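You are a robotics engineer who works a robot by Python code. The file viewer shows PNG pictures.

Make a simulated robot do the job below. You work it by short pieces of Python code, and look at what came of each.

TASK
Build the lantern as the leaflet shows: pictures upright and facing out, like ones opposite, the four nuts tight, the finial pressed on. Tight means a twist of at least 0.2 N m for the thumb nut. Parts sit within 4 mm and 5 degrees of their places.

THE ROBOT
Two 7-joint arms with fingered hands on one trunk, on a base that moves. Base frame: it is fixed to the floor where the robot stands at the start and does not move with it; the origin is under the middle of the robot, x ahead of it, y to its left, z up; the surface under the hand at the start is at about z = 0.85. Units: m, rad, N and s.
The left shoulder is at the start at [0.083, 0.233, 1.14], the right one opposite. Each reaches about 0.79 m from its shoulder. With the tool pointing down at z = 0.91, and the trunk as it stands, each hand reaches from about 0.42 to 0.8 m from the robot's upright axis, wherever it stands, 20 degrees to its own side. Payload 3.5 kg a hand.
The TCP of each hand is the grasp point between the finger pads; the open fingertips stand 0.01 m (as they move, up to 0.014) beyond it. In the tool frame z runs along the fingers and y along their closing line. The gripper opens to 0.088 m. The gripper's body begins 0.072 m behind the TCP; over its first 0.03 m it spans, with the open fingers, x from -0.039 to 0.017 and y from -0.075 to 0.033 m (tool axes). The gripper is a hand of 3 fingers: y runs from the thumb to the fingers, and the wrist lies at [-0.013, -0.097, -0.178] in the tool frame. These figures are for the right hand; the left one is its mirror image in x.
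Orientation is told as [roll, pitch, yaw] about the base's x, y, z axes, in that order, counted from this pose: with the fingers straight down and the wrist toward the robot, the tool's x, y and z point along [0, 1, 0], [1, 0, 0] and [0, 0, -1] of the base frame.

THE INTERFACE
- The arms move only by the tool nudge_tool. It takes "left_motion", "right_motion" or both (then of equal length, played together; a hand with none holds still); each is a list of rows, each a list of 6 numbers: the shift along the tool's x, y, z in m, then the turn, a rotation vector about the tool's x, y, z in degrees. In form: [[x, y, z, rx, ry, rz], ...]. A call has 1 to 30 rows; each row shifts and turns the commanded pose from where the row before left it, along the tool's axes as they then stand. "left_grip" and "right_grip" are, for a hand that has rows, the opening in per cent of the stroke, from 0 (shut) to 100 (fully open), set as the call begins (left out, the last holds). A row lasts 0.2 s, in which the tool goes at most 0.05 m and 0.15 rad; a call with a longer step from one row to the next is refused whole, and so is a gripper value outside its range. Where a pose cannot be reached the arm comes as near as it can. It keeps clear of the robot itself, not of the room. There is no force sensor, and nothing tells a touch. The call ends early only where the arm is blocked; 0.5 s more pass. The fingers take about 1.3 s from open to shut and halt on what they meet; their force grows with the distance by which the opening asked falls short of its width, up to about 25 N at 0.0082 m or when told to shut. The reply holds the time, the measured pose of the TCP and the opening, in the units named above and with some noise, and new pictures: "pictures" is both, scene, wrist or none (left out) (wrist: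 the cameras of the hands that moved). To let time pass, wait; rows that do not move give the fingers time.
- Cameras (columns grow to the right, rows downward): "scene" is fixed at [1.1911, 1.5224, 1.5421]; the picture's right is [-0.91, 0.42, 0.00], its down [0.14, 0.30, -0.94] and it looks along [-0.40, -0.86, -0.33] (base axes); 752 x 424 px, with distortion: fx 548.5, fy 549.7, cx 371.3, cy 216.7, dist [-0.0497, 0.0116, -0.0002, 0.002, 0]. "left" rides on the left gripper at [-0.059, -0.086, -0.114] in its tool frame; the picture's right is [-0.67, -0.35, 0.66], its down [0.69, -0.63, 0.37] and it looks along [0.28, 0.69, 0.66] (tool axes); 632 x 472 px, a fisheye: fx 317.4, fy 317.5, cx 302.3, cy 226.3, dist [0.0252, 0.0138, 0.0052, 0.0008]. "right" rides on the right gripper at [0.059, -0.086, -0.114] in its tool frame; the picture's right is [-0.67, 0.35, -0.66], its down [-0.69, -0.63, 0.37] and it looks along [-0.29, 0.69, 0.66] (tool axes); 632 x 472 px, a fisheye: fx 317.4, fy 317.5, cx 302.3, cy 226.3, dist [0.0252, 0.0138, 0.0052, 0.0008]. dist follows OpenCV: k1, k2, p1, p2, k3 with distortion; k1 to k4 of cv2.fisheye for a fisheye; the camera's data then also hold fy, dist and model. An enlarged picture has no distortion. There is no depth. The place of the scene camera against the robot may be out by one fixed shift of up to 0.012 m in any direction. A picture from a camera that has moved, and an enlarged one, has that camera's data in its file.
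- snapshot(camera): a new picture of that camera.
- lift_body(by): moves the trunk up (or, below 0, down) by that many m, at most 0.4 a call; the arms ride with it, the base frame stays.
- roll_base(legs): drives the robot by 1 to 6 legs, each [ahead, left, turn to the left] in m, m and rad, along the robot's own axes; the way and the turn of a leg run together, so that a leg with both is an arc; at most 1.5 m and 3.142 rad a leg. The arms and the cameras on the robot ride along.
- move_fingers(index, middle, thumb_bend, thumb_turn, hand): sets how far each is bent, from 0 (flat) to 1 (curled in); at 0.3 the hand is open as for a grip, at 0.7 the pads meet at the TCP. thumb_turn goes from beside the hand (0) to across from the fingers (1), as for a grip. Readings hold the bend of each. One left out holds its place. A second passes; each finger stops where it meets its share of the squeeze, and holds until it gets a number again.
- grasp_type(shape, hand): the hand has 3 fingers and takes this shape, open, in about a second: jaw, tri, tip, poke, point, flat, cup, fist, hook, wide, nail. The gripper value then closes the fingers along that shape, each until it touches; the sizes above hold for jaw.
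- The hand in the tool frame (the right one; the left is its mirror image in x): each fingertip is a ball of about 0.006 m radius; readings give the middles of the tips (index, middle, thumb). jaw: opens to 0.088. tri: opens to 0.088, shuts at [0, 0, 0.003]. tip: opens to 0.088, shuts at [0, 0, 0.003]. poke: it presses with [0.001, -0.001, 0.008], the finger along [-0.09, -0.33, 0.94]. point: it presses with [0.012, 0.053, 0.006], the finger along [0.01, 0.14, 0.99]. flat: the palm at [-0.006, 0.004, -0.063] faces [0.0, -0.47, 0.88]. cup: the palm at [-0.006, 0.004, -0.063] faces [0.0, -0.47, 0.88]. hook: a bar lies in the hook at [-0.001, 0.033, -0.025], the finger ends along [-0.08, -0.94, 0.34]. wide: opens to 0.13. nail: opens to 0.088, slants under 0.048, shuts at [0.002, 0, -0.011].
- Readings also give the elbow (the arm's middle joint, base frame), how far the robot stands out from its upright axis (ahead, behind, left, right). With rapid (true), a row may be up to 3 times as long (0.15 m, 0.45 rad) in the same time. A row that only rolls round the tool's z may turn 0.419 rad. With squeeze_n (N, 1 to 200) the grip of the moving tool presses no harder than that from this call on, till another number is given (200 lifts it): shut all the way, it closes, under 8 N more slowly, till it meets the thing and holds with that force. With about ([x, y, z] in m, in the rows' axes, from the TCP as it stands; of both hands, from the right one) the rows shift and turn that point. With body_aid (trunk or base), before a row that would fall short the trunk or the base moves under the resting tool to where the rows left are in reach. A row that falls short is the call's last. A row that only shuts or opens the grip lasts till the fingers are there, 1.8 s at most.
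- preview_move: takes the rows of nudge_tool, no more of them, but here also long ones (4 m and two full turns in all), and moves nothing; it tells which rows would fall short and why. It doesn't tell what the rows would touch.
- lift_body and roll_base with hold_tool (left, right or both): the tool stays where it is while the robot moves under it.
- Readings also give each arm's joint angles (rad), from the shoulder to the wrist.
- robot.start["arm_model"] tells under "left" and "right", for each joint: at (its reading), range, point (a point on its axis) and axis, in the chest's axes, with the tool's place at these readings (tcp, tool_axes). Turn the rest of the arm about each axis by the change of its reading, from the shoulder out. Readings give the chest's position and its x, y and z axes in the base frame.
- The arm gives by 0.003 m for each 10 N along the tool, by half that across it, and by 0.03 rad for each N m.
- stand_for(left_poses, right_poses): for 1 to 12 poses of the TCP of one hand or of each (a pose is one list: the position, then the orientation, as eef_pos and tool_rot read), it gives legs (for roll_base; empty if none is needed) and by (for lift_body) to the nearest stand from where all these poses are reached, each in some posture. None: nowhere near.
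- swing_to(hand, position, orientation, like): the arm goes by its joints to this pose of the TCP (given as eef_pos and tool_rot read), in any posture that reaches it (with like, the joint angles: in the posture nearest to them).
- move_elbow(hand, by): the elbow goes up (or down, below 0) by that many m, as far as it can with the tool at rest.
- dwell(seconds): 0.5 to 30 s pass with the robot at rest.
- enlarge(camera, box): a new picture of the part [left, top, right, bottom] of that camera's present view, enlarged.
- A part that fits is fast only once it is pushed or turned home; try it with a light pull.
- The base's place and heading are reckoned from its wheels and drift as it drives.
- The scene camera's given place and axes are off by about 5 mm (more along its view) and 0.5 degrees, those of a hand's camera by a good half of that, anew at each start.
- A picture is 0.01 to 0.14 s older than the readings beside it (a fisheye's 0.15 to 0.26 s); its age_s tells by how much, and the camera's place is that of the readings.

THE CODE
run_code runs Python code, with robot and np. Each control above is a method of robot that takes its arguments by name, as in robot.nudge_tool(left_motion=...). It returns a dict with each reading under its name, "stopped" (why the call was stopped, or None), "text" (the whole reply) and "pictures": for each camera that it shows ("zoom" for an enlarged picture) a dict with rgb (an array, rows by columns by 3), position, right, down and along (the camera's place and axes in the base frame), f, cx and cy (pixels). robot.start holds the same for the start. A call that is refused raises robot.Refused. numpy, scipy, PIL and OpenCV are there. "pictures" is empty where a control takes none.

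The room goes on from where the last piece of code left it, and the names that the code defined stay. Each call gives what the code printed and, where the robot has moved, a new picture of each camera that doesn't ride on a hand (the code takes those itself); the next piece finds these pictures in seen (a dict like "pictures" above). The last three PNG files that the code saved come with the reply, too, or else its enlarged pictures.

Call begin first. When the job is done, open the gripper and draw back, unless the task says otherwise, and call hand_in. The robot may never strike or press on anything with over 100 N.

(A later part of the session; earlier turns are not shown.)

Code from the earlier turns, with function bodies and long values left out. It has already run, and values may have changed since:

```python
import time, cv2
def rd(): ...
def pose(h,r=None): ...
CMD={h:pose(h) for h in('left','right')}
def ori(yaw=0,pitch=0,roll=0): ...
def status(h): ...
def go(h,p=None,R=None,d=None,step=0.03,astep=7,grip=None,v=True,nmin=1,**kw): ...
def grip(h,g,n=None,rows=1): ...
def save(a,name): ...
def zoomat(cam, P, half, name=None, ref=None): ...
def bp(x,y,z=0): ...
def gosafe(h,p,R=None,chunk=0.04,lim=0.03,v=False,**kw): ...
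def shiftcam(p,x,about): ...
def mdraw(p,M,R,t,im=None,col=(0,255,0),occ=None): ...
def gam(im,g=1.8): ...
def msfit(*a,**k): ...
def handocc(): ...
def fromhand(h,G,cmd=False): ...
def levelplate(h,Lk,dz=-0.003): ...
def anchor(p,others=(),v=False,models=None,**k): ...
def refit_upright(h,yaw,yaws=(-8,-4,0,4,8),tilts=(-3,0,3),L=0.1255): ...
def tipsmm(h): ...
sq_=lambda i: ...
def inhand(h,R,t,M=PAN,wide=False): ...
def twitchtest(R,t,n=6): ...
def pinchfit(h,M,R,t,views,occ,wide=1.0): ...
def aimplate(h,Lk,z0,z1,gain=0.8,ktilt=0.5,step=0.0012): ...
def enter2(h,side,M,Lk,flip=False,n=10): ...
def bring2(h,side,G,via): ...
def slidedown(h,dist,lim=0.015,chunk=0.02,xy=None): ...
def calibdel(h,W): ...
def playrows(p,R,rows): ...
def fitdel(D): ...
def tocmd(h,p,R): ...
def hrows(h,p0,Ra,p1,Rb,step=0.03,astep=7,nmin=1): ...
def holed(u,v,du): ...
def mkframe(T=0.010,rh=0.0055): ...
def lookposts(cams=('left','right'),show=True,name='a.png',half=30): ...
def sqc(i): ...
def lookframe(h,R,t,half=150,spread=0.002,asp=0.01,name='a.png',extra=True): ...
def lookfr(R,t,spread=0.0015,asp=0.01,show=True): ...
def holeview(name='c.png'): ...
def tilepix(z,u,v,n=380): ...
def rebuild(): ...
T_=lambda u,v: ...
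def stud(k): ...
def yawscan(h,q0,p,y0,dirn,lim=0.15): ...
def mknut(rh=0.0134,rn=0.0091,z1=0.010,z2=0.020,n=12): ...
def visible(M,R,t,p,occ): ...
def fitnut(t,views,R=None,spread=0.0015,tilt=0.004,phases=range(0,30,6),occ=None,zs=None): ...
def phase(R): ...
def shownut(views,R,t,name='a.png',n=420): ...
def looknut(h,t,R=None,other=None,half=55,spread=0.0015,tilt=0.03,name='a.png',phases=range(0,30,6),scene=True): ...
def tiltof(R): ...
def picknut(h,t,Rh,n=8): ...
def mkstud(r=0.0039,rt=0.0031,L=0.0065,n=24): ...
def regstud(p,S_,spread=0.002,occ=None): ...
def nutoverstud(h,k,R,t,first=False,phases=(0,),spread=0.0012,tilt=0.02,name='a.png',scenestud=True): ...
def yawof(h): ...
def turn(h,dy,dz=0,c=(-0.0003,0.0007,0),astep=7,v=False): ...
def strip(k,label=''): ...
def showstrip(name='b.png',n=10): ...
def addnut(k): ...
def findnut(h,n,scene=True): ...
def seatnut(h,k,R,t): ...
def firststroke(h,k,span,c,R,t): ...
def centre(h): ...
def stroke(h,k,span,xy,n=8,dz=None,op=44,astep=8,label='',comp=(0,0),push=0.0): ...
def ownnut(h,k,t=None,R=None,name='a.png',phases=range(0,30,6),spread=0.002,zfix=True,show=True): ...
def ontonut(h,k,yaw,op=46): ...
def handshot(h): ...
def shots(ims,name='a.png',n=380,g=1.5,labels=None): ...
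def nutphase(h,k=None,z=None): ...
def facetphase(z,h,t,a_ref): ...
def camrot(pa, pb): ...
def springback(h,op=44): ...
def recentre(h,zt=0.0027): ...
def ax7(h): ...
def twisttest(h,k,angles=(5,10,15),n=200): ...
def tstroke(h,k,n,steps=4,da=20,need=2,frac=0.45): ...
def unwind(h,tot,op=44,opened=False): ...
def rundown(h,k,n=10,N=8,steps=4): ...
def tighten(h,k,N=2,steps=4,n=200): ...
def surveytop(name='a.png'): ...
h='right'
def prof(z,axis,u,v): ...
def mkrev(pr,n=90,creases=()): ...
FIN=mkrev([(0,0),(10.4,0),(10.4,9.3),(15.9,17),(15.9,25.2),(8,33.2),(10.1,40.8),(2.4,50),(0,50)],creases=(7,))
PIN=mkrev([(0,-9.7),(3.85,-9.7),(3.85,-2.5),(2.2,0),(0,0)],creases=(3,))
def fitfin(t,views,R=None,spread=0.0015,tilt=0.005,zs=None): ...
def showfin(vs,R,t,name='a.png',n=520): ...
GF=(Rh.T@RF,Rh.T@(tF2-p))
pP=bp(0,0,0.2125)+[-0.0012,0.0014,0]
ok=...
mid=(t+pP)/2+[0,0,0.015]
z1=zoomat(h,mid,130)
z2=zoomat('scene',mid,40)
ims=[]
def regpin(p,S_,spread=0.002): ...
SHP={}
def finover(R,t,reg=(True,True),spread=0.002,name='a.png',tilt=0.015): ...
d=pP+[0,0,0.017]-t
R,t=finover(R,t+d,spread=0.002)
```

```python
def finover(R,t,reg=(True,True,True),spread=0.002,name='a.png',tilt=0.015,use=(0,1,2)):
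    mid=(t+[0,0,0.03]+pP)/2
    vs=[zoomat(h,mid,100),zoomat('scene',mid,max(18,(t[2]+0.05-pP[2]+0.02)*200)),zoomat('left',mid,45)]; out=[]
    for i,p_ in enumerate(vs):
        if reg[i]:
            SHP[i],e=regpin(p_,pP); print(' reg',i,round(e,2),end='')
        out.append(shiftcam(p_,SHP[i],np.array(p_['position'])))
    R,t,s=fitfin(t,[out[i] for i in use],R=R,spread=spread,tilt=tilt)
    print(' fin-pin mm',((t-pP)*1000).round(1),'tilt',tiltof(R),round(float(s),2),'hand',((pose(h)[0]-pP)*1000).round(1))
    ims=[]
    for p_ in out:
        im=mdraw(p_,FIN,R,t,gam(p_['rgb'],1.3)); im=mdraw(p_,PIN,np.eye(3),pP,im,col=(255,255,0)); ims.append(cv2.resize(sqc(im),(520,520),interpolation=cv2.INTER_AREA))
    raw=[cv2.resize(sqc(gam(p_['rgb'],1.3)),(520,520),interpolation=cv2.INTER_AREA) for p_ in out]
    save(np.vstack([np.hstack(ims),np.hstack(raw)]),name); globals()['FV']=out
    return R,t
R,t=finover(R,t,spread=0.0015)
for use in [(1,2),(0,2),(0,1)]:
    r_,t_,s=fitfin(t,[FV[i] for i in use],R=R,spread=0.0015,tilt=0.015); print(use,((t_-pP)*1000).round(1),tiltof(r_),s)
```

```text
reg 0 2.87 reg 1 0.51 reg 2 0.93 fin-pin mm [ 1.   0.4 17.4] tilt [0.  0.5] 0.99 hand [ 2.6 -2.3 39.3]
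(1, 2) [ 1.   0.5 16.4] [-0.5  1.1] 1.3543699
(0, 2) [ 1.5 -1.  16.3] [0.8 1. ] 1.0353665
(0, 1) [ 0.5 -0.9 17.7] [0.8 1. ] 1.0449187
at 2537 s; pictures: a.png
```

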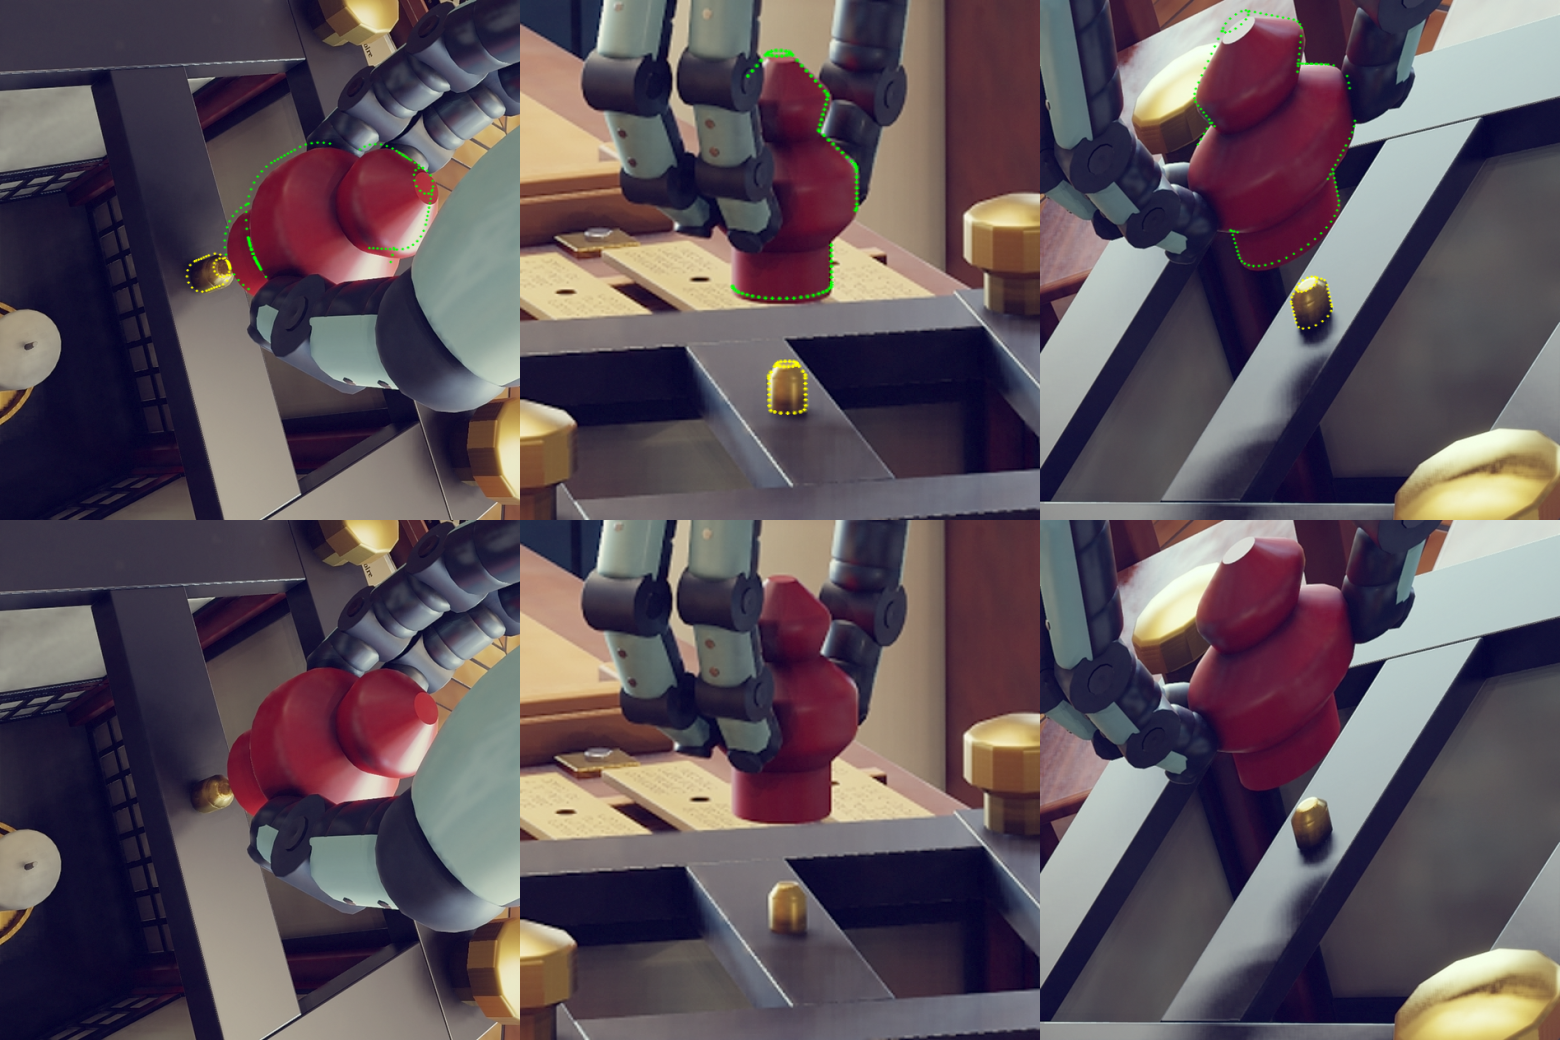

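```python
t=pP+np.array([1.2,-0.2,16.4])/1000
d=pP+[0,0,0.004]-t
go(h,d=d,step=0.003)
R,t=finover(R,t+d,reg=(False,False,False),spread=0.0015,use=(1,2))
for use in [(0,2),(0,1)]:
    r_,t_,s=fitfin(t,[FV[i] for i in use],R=R,spread=0.0015,tilt=0.015); print(use,((t_-pP)*1000).round(1),tiltof(r_),s)
```

```text
right pos [0.5744 0.0493 1.1235] rpy [-0.2  0.  28. ] err_mm [ 0.4  0.2 -3.1] aerr [-0.2 -0.1  0. ] w 0.0245
 fin-pin mm [-0.7  0.6  2.8] tilt [-0.2  1. ] 1.37 hand [ 1.7 -2.1 25.6]
(0, 2) [-0.1 -0.6  3. ] [0.9 0.7] 1.1048803
(0, 1) [-1.  -0.5  4.2] [0.9 1. ] 1.1253731
at 2539 s; pictures: scene, a.png
```

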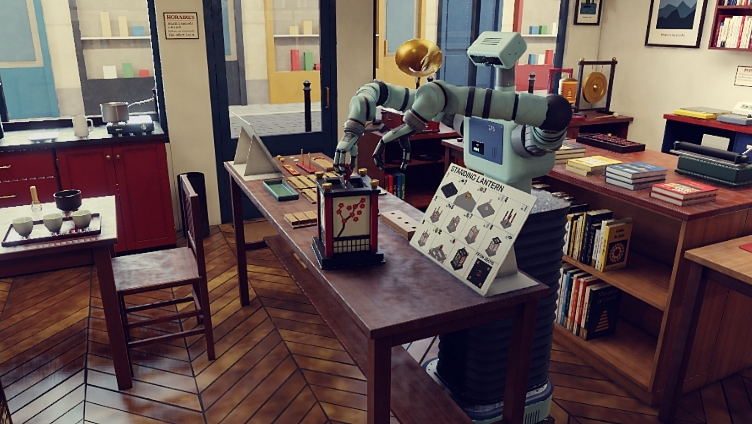

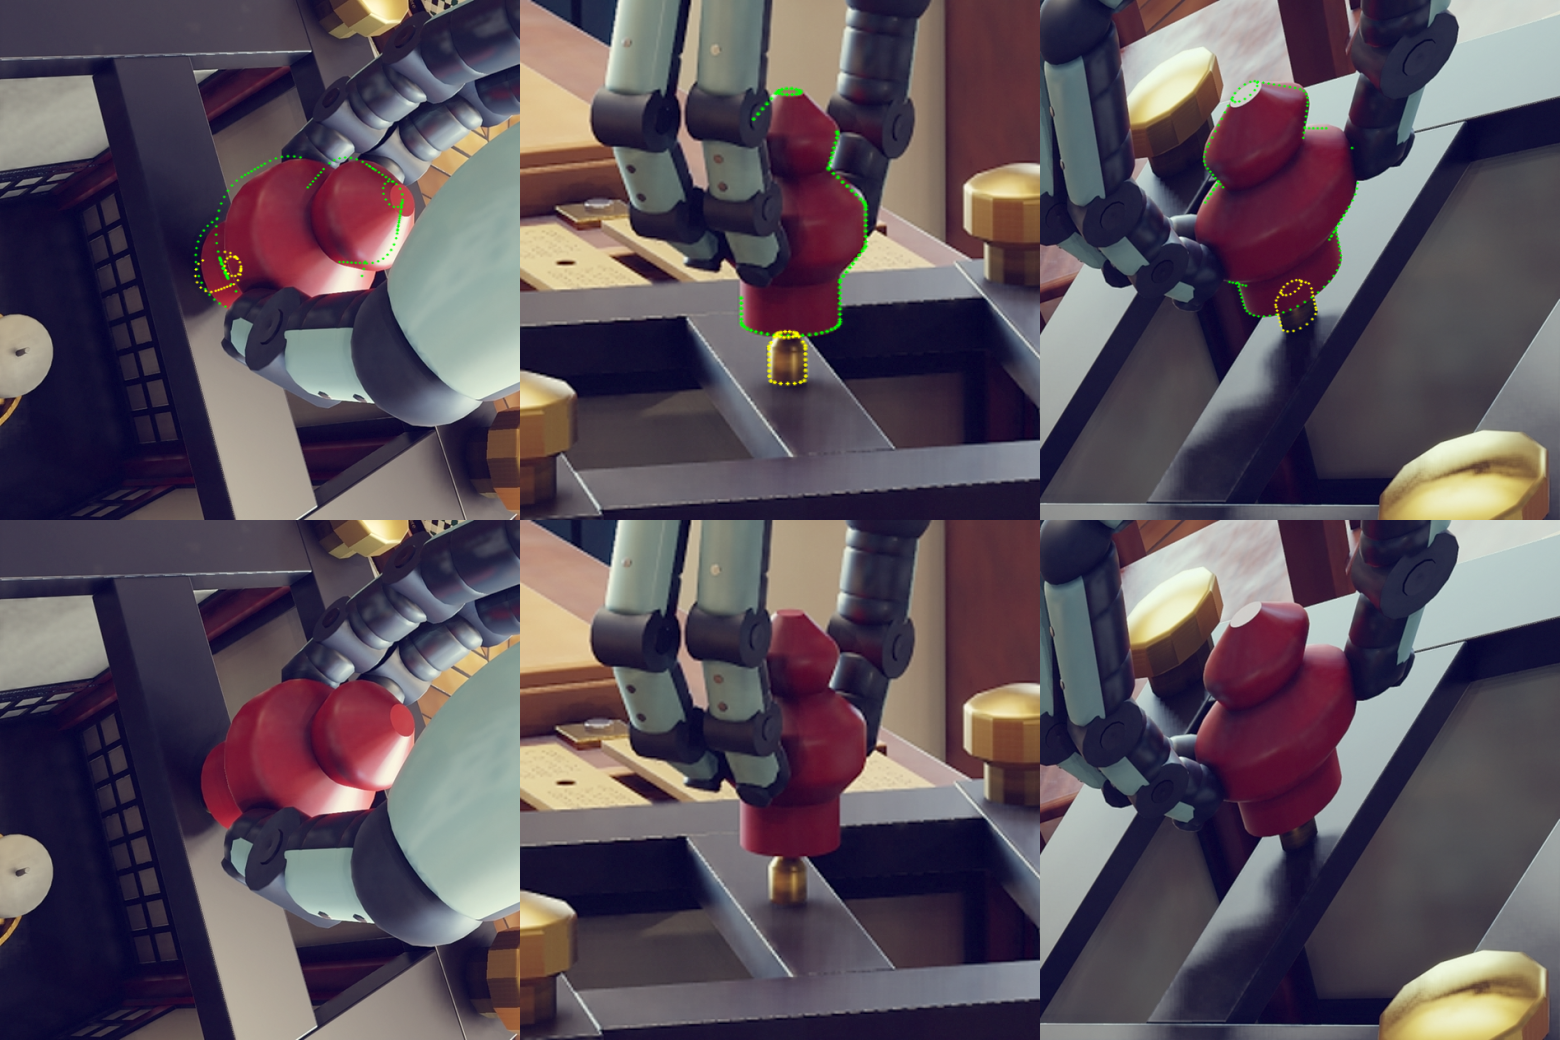

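```python
d=np.array([0.0005,-0.0002,-0.0065])
go(h,d=d,step=0.0012)
R,t=finover(R,t+d,reg=(False,False,False),spread=0.0015,use=(1,2)); print(tipsmm(h))
```

```text
right pos [0.5743 0.0497 1.1181] rpy [-0.2 -0.1 28. ] err_mm [-0.2  0.8 -2. ] aerr [-0.1 -0.2  0. ] w 0.0229
 fin-pin mm [-0.   0.7 -3.3] tilt [ 1.3 -0.7] 1.37 hand [ 1.6 -1.8 20. ]
[[8.6, 16.2, 3.2], [-6.8, 16.3, 3.3], [1.1, -19.4, 1.5]]
at 2541 s; pictures: scene, a.png
```

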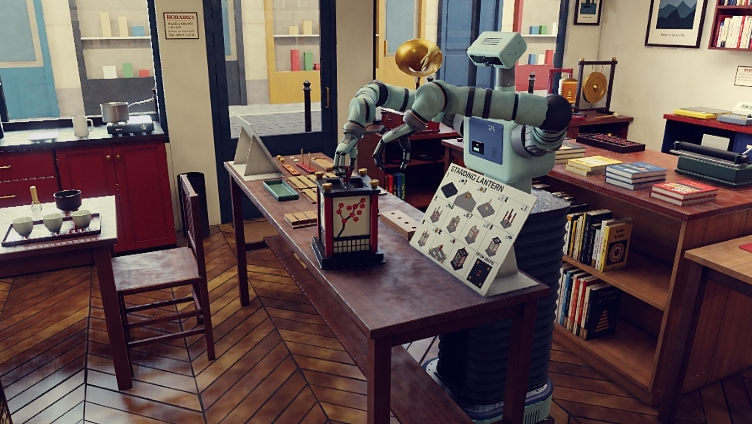

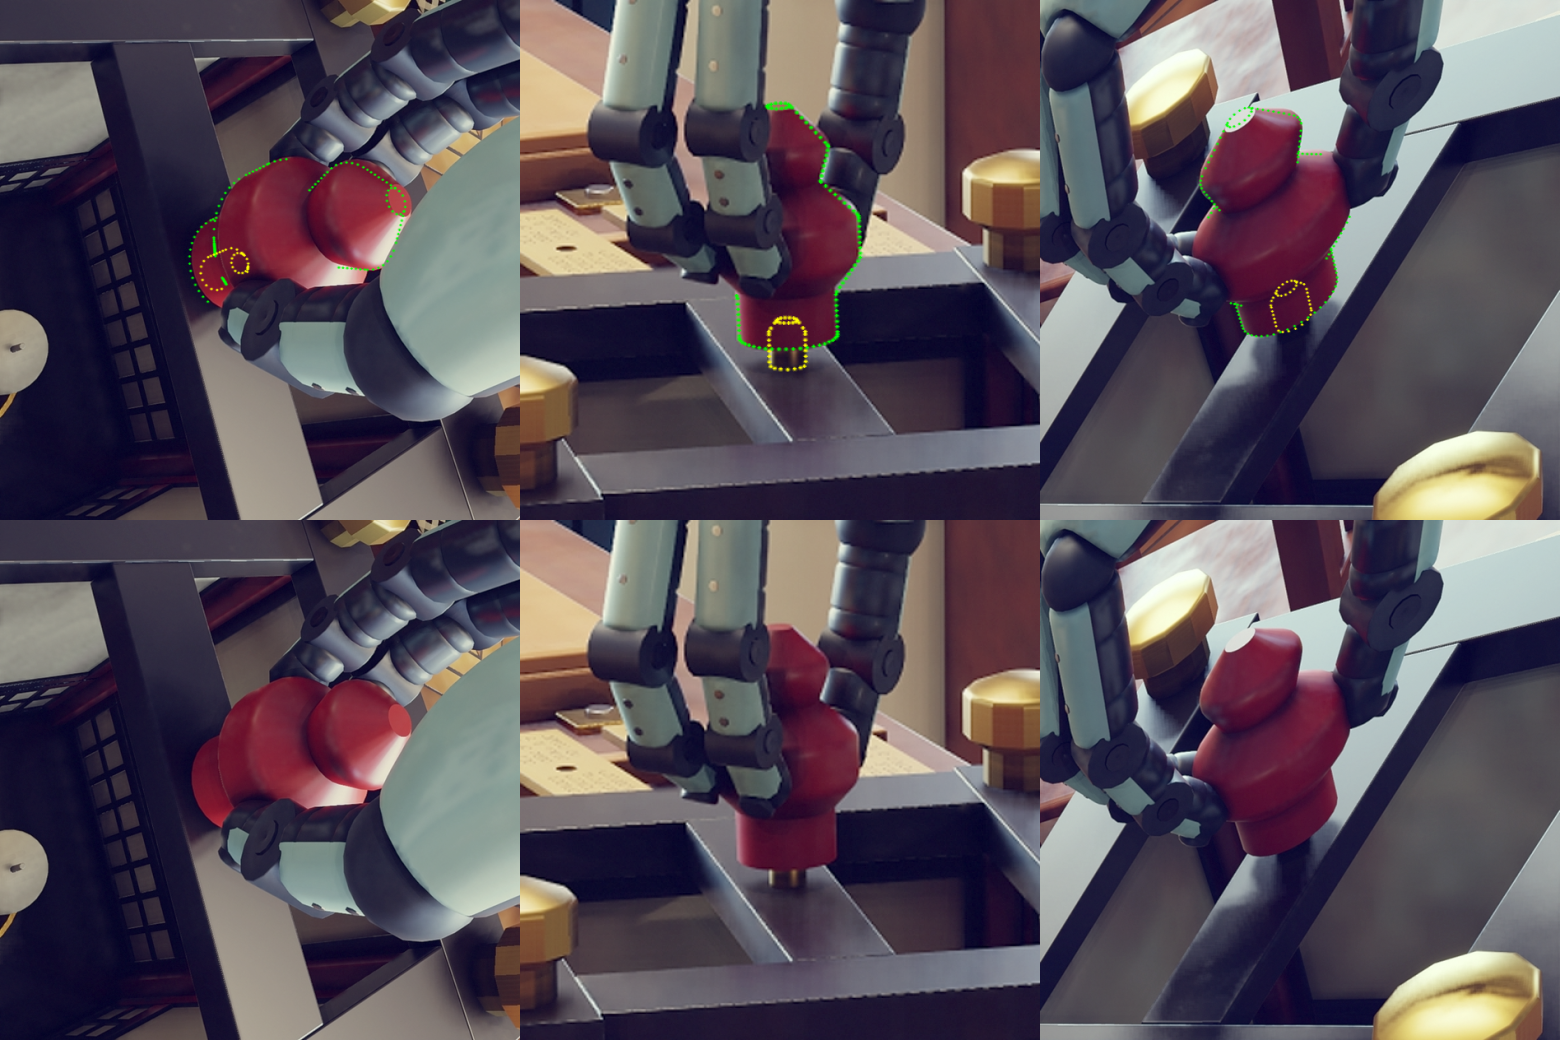

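```python
for i in range(2):
    d=np.array([0,0,-0.003])
    go(h,d=d,step=0.001)
    R,t=finover(R,t+d*0.7,reg=(False,False,False),spread=0.0015,use=(1,2)); print(tipsmm(h))
```

```text
right pos [0.5737 0.0474 1.115 ] rpy [-0.2 -0.1 28. ] err_mm [-0.8 -1.5 -2.1] aerr [-0.1 -0.2  0. ] w 0.0197
 fin-pin mm [-0.3  0.5 -5.8] tilt [ 2.9 -0.9] 1.36 hand [ 0.9 -3.9 16.8]
[[6.8, 13.6, 3.5], [-8.2, 15.5, 2.9], [0.1, -16.0, 1.6]]
right pos [0.5734 0.0498 1.1128] rpy [-0.2 -0.1 28. ] err_mm [-1.1  0.9 -1.3] aerr [-0.1 -0.2 -0. ] w 0.0195
 fin-pin mm [-0.4  1.  -8.6] tilt [ 2.8 -0.7] 1.33 hand [ 0.8 -1.6 14.6]
[[8.4, 13.3, 3.3], [-6.6, 15.2, 3.2], [0.1, -16.0, 1.6]]
at 2544 s; pictures: scene, a.png
```

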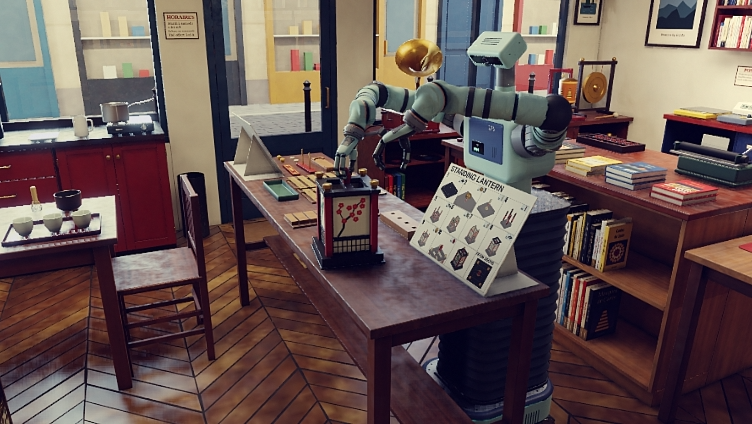

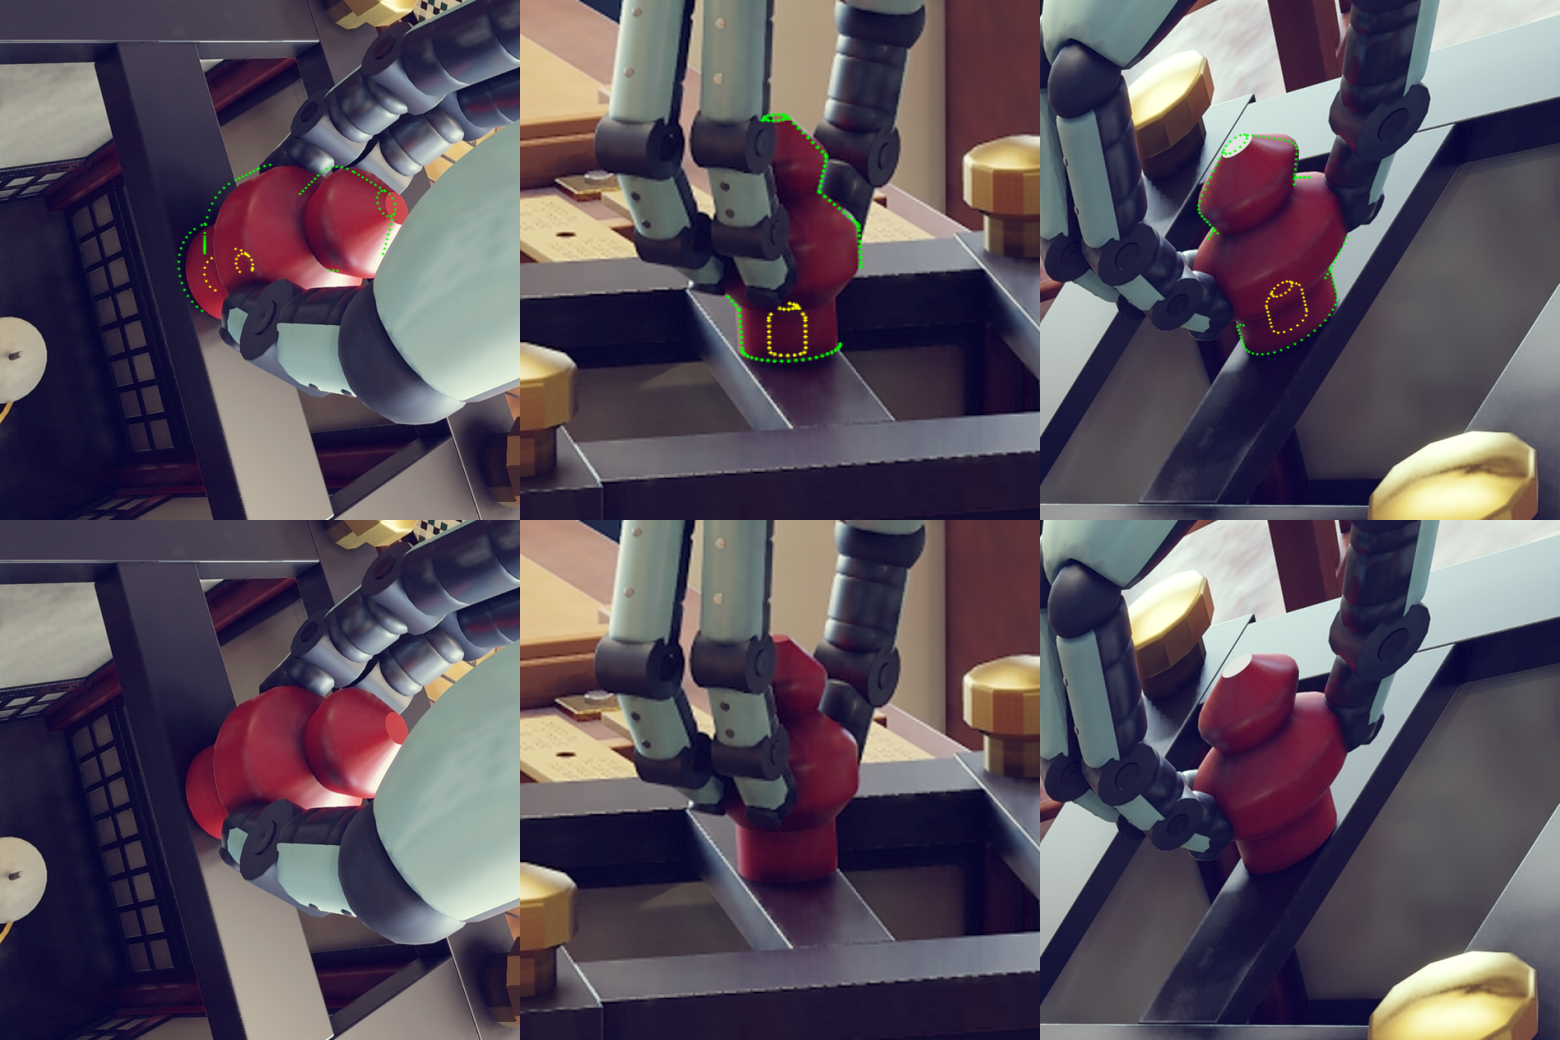

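```python
for g in (26,34,44,56):
    go(h,d=[0,0,0],grip=g,nmin=3,v=False); print(g,rd()[h+'_grip_width'],tipsmm(h))
R,t=finover(R,t,reg=(False,False,False),spread=0.0015,use=(1,2),tilt=0.025); print(status(h))
```

```text
26 0.022 [[8.6, 16.2, 4.0], [-6.3, 16.0, 3.1], [-0.4, -18.2, 2.1]]
34 0.0297 [[6.4, 21.2, 2.8], [-7.6, 21.6, 3.0], [0.2, -21.7, 2.1]]
44 0.0384 [[6.9, 25.2, 3.7], [-7.6, 24.6, 3.4], [0.0, -25.2, 2.3]]
56 0.0484 [[6.8, 30.4, 3.7], [-6.4, 30.6, 3.0], [0.1, -30.9, 2.0]]
 fin-pin mm [ 0.1  0.3 -9.6] tilt [-0.1 -0.2] 1.31 hand [ 0.8 -1.6 14.7]
right pos [0.5734 0.0499 1.1129] rpy [-0.2 -0.2 28. ] err_mm [-1.1  1.  -1.2] aerr [-0.  -0.3 -0. ] w 0.0484
at 2549 s; pictures: scene, a.png
```

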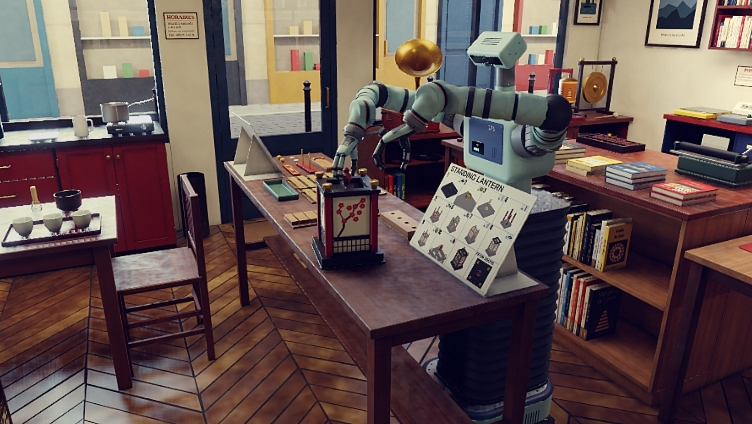

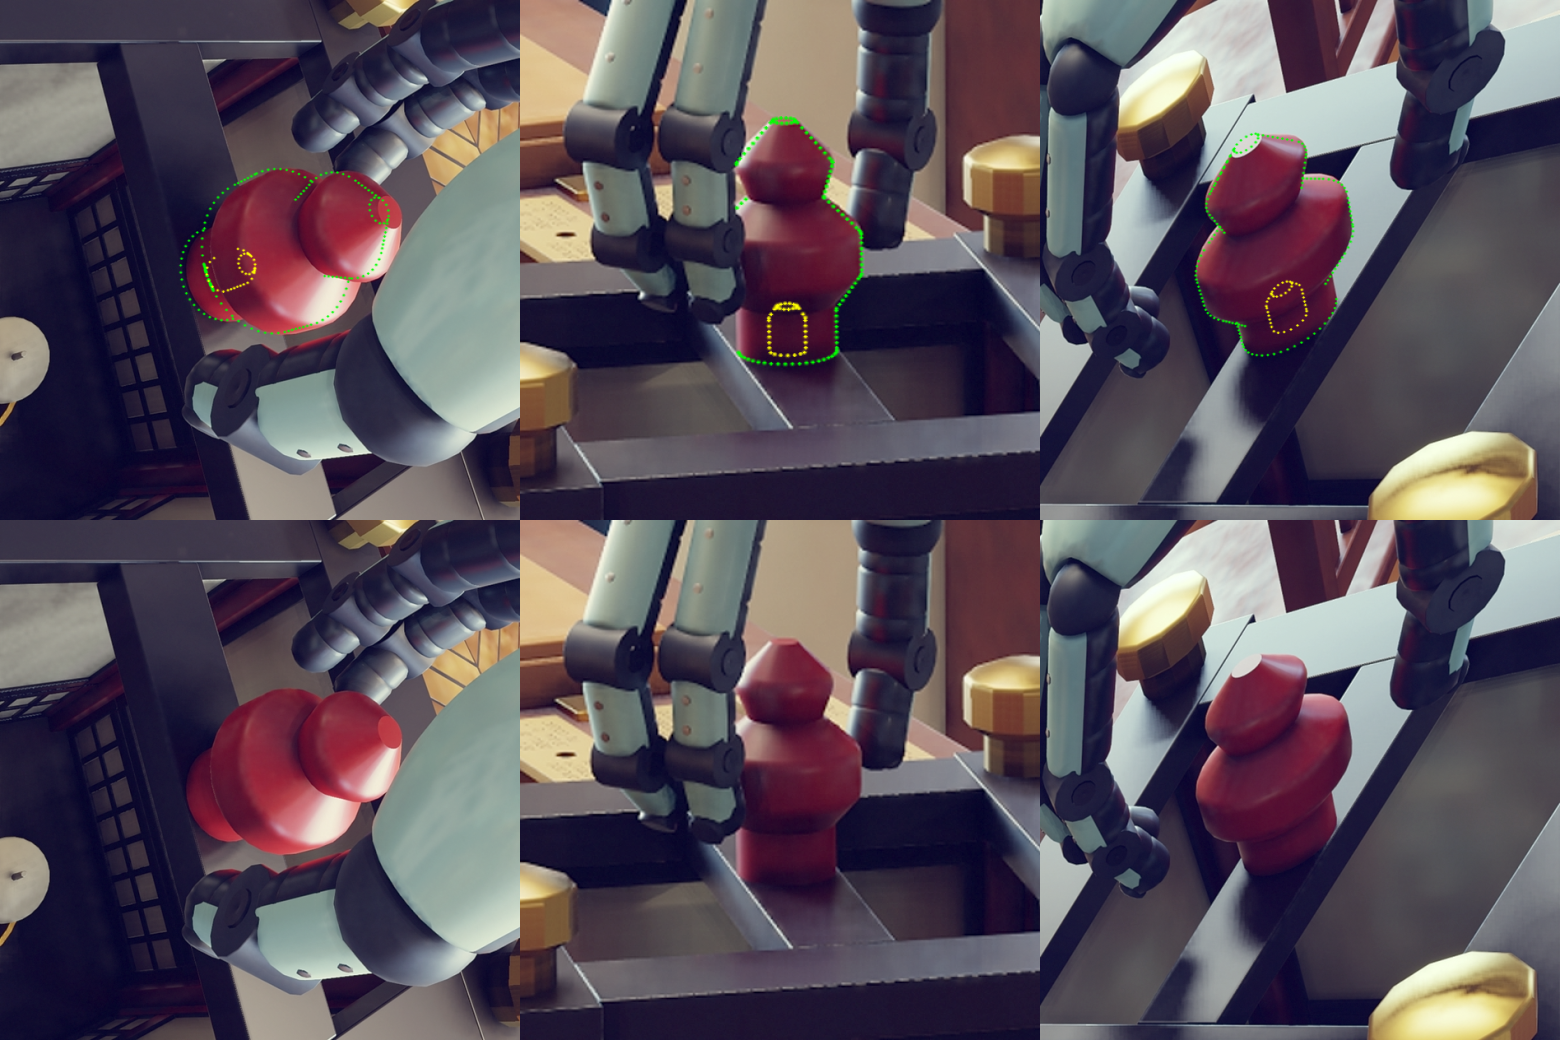

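```python
tFseat=t.copy()
z1=zoomat(h,t+[0,0,0.025],100)
r_,tk,s=fitfin(t,[z1],spread=0.003,tilt=0.002); print('own cam',((tk-pP)*1000).round(1),s)
go(h,d=[0,0,0.02],step=0.005)
z1b=zoomat(h,t+[0,0,0.025],100)
go(h,d=[0,0,0.032],step=0.008)
z1c=zoomat(h,t+[0,0,0.025],100)
for zz in (z1b,z1c):
    r_,tk2,s=fitfin(tk,[zz],spread=0.002,tilt=0.002); print('own cam',((tk2-pP)*1000).round(1),s)
r_,tk3,s=fitfin(tk,[z1,z1b,z1c],spread=0.002,tilt=0.002); print('own cam all',((tk3-pP)*1000).round(1),s)
grip(h,0,n=200); print(tipsmm(h))
R,t=finover(np.eye(3),t,reg=(False,False,False),spread=0.001,use=(1,2),tilt=0.01)
```

```text
own cam [-1.3 -2.7 -5.2] 1.2710521
right pos [0.5748 0.0493 1.1324] rpy [-0.1 -0.1 28. ] err_mm [ 0.3  0.4 -1.7] aerr [ 0.  -0.1 -0. ] w 0.0484
right pos [0.5741 0.0503 1.1646] rpy [-0.1 -0.2 28. ] err_mm [-0.4  1.4 -1.5] aerr [ 0.1 -0.2 -0. ] w 0.0484
own cam [-0.9 -2.8 -5.5] 1.3995277
own cam [-0.8 -2.4 -6. ] 1.346241
own cam all [-1.  -2.7 -5.7] 1.319714
right pos [0.5742 0.0501 1.1643] rpy [-0.2 -0.2 28. ] err_mm [-0.3  1.2 -1.8] aerr [-0.  -0.3 -0. ] w 0.0001 [0.7, 0.71, 0.7, 1.0]
[[8.3, 3.1, 2.5], [-7.3, 1.3, 3.9], [-0.3, -5.9, 2.7]]
 fin-pin mm [ 0.3 -0.1 -9.6] tilt [-0.3  0.5] 1.32 hand [ 1.6 -1.4 66.1]
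at 2555 s; pictures: scene, a.png
```

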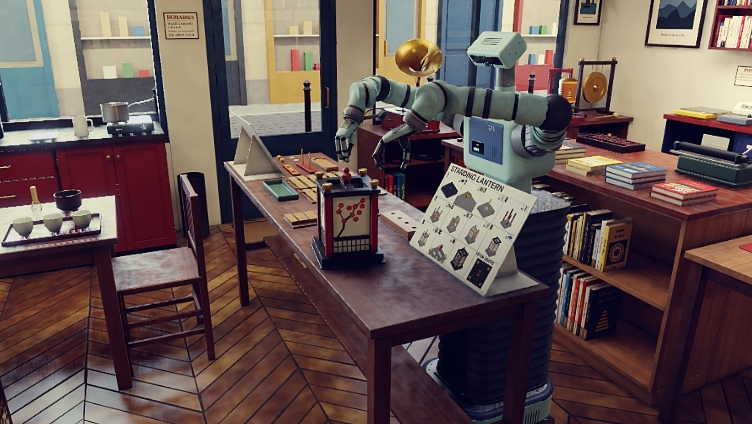

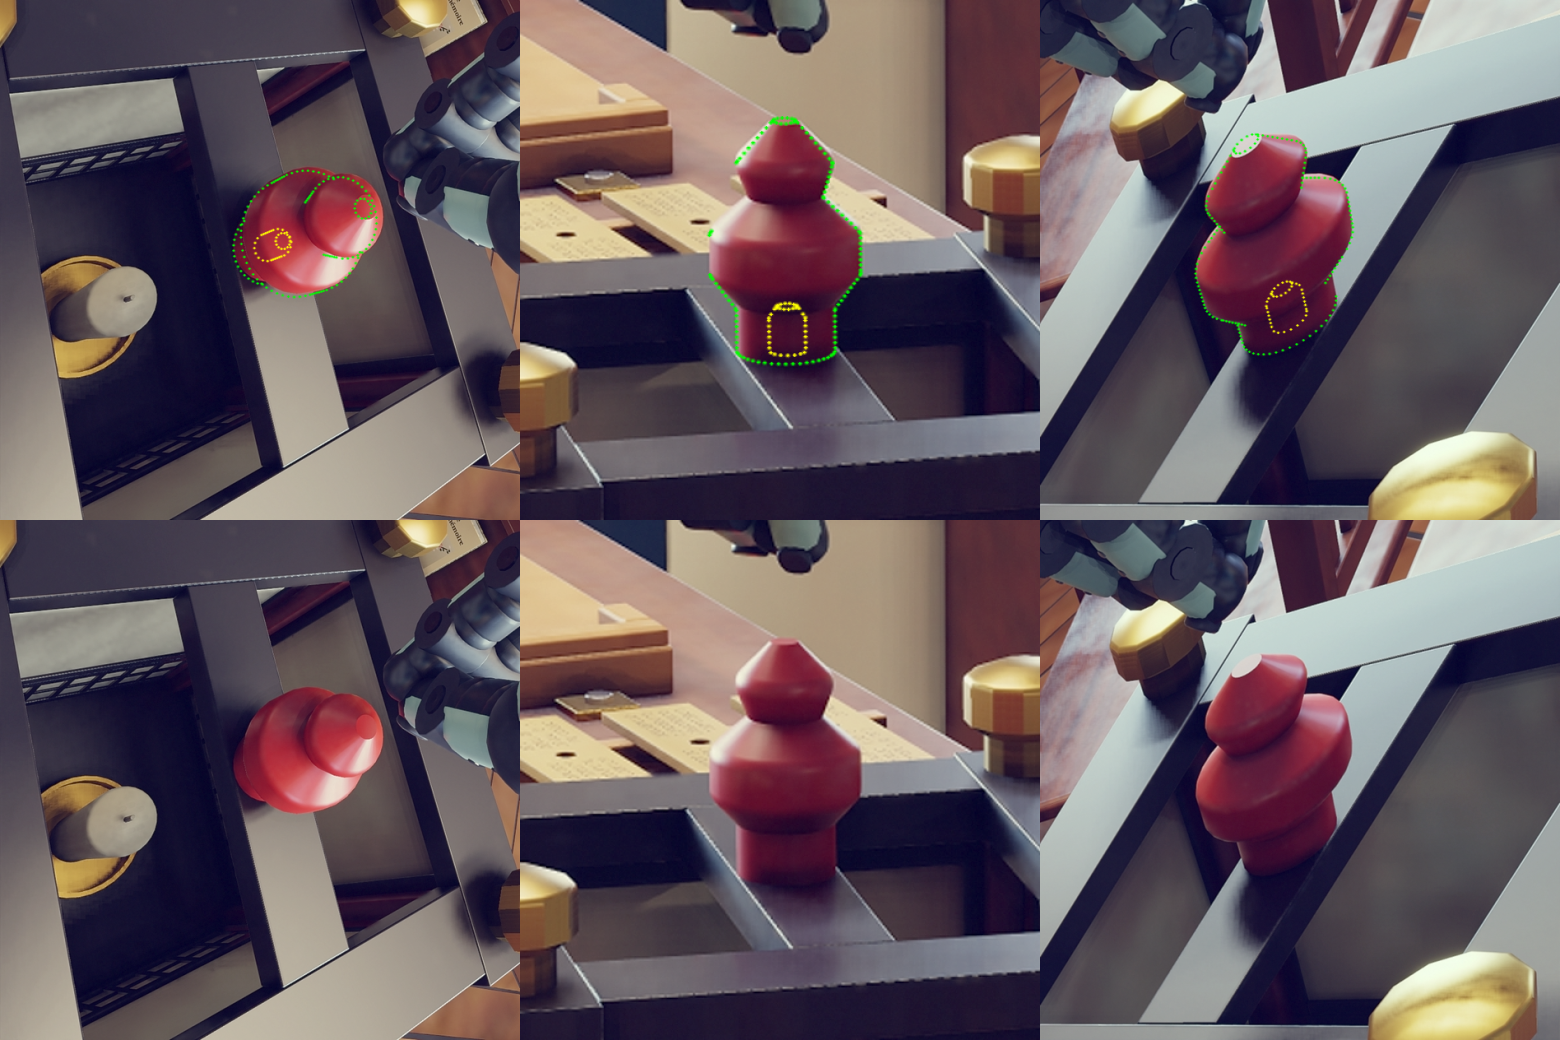

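```python
tgt=pP+np.array([-1.3,-3.1,55])/1000
for i in range(2):
    p,_=pose(h); go(h,d=tgt-p,step=0.003)
R,t=finover(np.eye(3),t,reg=(False,False,False),spread=0.001,use=(1,2),tilt=0.01); print(tipsmm(h))
tp=t+[0,0,0.05]
vs=[zoomat(h,tp,50),zoomat('scene',tp,12),zoomat('left',tp,28)]
save(np.hstack([cv2.resize(sqc(gam(p_['rgb'],1.4)),(520,520),interpolation=cv2.INTER_AREA) for p_ in vs]),'a.png')
```

```text
right pos [0.5719 0.0468 1.153 ] rpy [-0.2 -0.2 28. ] err_mm [ 0.3 -0.4 -2. ] aerr [-0.  -0.3 -0. ] w 0.0001
right pos [0.5729 0.0494 1.1508] rpy [-0.2 -0.1 28. ] err_mm [ 1.9  0.7 -4.4] aerr [-0.1 -0.2 -0. ] w 0.0001
 fin-pin mm [ 0.3 -0.1 -9.7] tilt [-0.4  0.6] 1.37 hand [ 0.2 -2.  52.6]
[[7.8, -0.2, 2.1], [-8.3, -0.4, 2.7], [0.0, 0.0, -0.1]]
at 2557 s; pictures: scene, a.png
```

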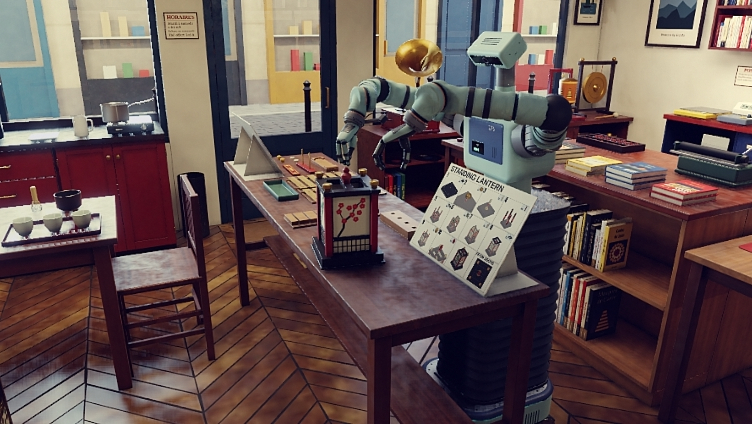

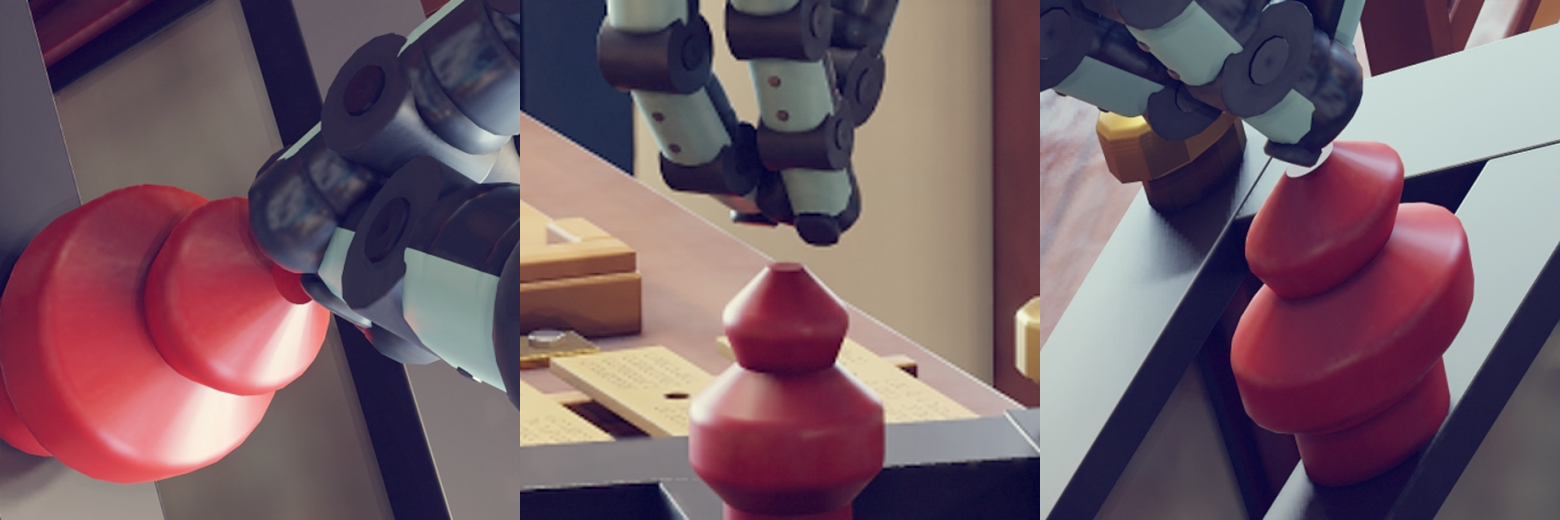

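```python
p,_=pose(h)
go(h,d=np.r_[((pP+np.array([-1.0,-2.7,0])/1000)-p)[:2]*0.7,0],step=0.002)
for i in range(4):
    go(h,d=[0,0,-0.0025],step=0.001,v=False)
    p,_=pose(h); print('cmd z',round((CMD[h][0][2]-pP[2])*1000,1),'hand',((p-pP)*1000).round(1),tipsmm(h))
R,t=finover(np.eye(3),t,reg=(False,False,False),spread=0.001,use=(1,2),tilt=0.01); print(status(h))
tp=t+[0,0,0.04]
vs=[zoomat(h,tp,60),zoomat('scene',tp,14),zoomat('left',tp,34)]
save(np.hstack([cv2.resize(sqc(gam(p_['rgb'],1.4)),(520,520),interpolation=cv2.INTER_AREA) for p_ in vs]),'a.png')
```

```text
right pos [0.5715 0.0482 1.1526] rpy [-0.2 -0.2 28. ] err_mm [ 1.3 -0.  -2.6] aerr [-0.  -0.3 -0. ] w 0.0001
cmd z 54.5 hand [-1.8 -1.5 53. ] [[7.8, -0.2, 2.1], [-8.3, -0.4, 2.7], [0.0, 0.0, -0.1]]
cmd z 52.0 hand [-2.  -1.3 49.9] [[7.8, -0.2, 2.1], [-8.3, -0.4, 2.7], [0.0, 0.0, -0.1]]
cmd z 49.5 hand [-2.3 -1.3 47.5] [[7.8, -0.2, 2.1], [-8.3, -0.4, 2.7], [0.0, 0.0, -0.1]]
cmd z 47.0 hand [-2.3 -3.1 46.3] [[7.8, -0.2, 2.1], [-8.3, -0.4, 2.7], [0.0, 0.0, -0.1]]
 fin-pin mm [-0.  -0.  -9.4] tilt [-0.2  0.5] 1.39 hand [-2.5 -3.1 46.4]
right pos [0.5701 0.0484 1.1446] rpy [-0.2 -0.2 28. ] err_mm [-0.1  0.2 -0.6] aerr [-0.  -0.3 -0. ] w 0.0001
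at 2562 s; pictures: scene, a.png
```

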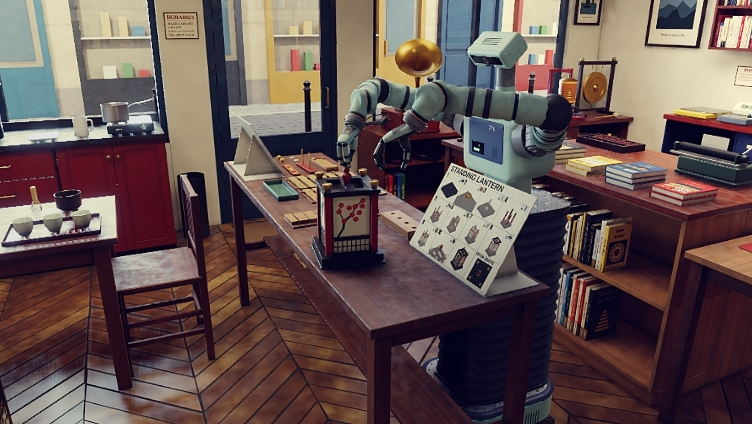

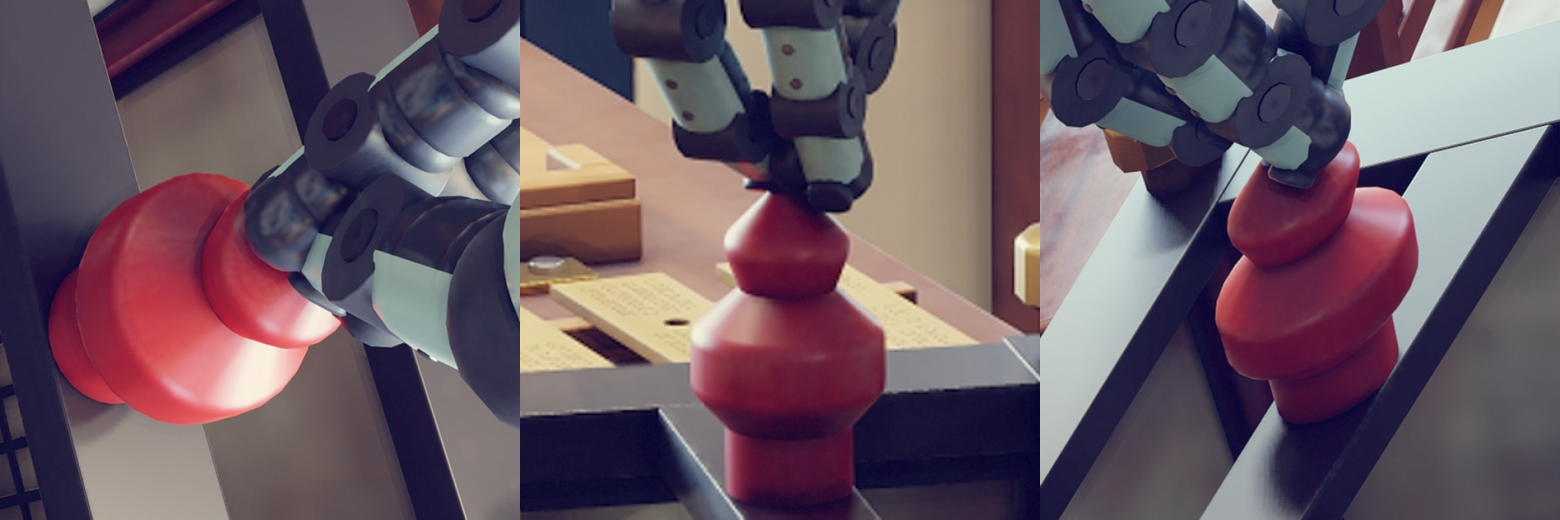

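```python
for i in range(5):
    go(h,d=[0,0,-0.002],step=0.001,v=False)
    p,_=pose(h); e=(p[2]-CMD[h][0][2])*1000; print('cmd z',round((CMD[h][0][2]-pP[2])*1000,1),'hand',((p-pP)*1000).round(1),'err',round(e,1),tipsmm(h),rd()[h+'_grip_width'])
    if e>6 or np.linalg.norm((p-pP)[:2]*1000-[-2,-2.7])>3: break
R,t=finover(np.eye(3),t,reg=(False,False,False),spread=0.001,use=(1,2),tilt=0.01); print(status(h))
tp=t+[0,0,0.04]
vs=[zoomat(h,tp,60),zoomat('scene',tp,14),zoomat('left',tp,34)]
save(np.hstack([cv2.resize(sqc(gam(p_['rgb'],1.4)),(520,520),interpolation=cv2.INTER_AREA) for p_ in vs]),'a.png')
```

```text
cmd z 45.0 hand [-2.5 -3.3 46.3] err 1.3 [[7.8, -0.2, 2.1], [-8.3, -0.4, 2.7], [0.0, 0.0, -0.1]] 0.0001
cmd z 43.0 hand [-2.6 -3.1 46.2] err 3.2 [[7.8, -0.2, 2.1], [-8.3, -0.4, 2.7], [0.0, 0.0, -0.1]] 0.0001
cmd z 41.0 hand [-2.5 -3.1 46.1] err 5.1 [[7.8, -0.2, 2.1], [-8.3, -0.4, 2.7], [0.0, 0.0, -0.1]] 0.0001
cmd z 39.0 hand [-2.5 -3.  46.1] err 7.1 [[7.8, -0.2, 2.1], [-8.3, -0.4, 2.7], [0.0, 0.0, -0.1]] 0.0001
 fin-pin mm [ 0.2  0.6 -8.6] tilt [-0.   0.1] 1.37 hand [-2.5 -3.1 46.1]
right pos [0.5701 0.0484 1.1443] rpy [-0.2 -0.6 27.8] err_mm [-0.1  0.2  7.1] aerr [ 0.1 -0.6 -0.2] w 0.0001
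at 2565 s; pictures: scene, a.png
```

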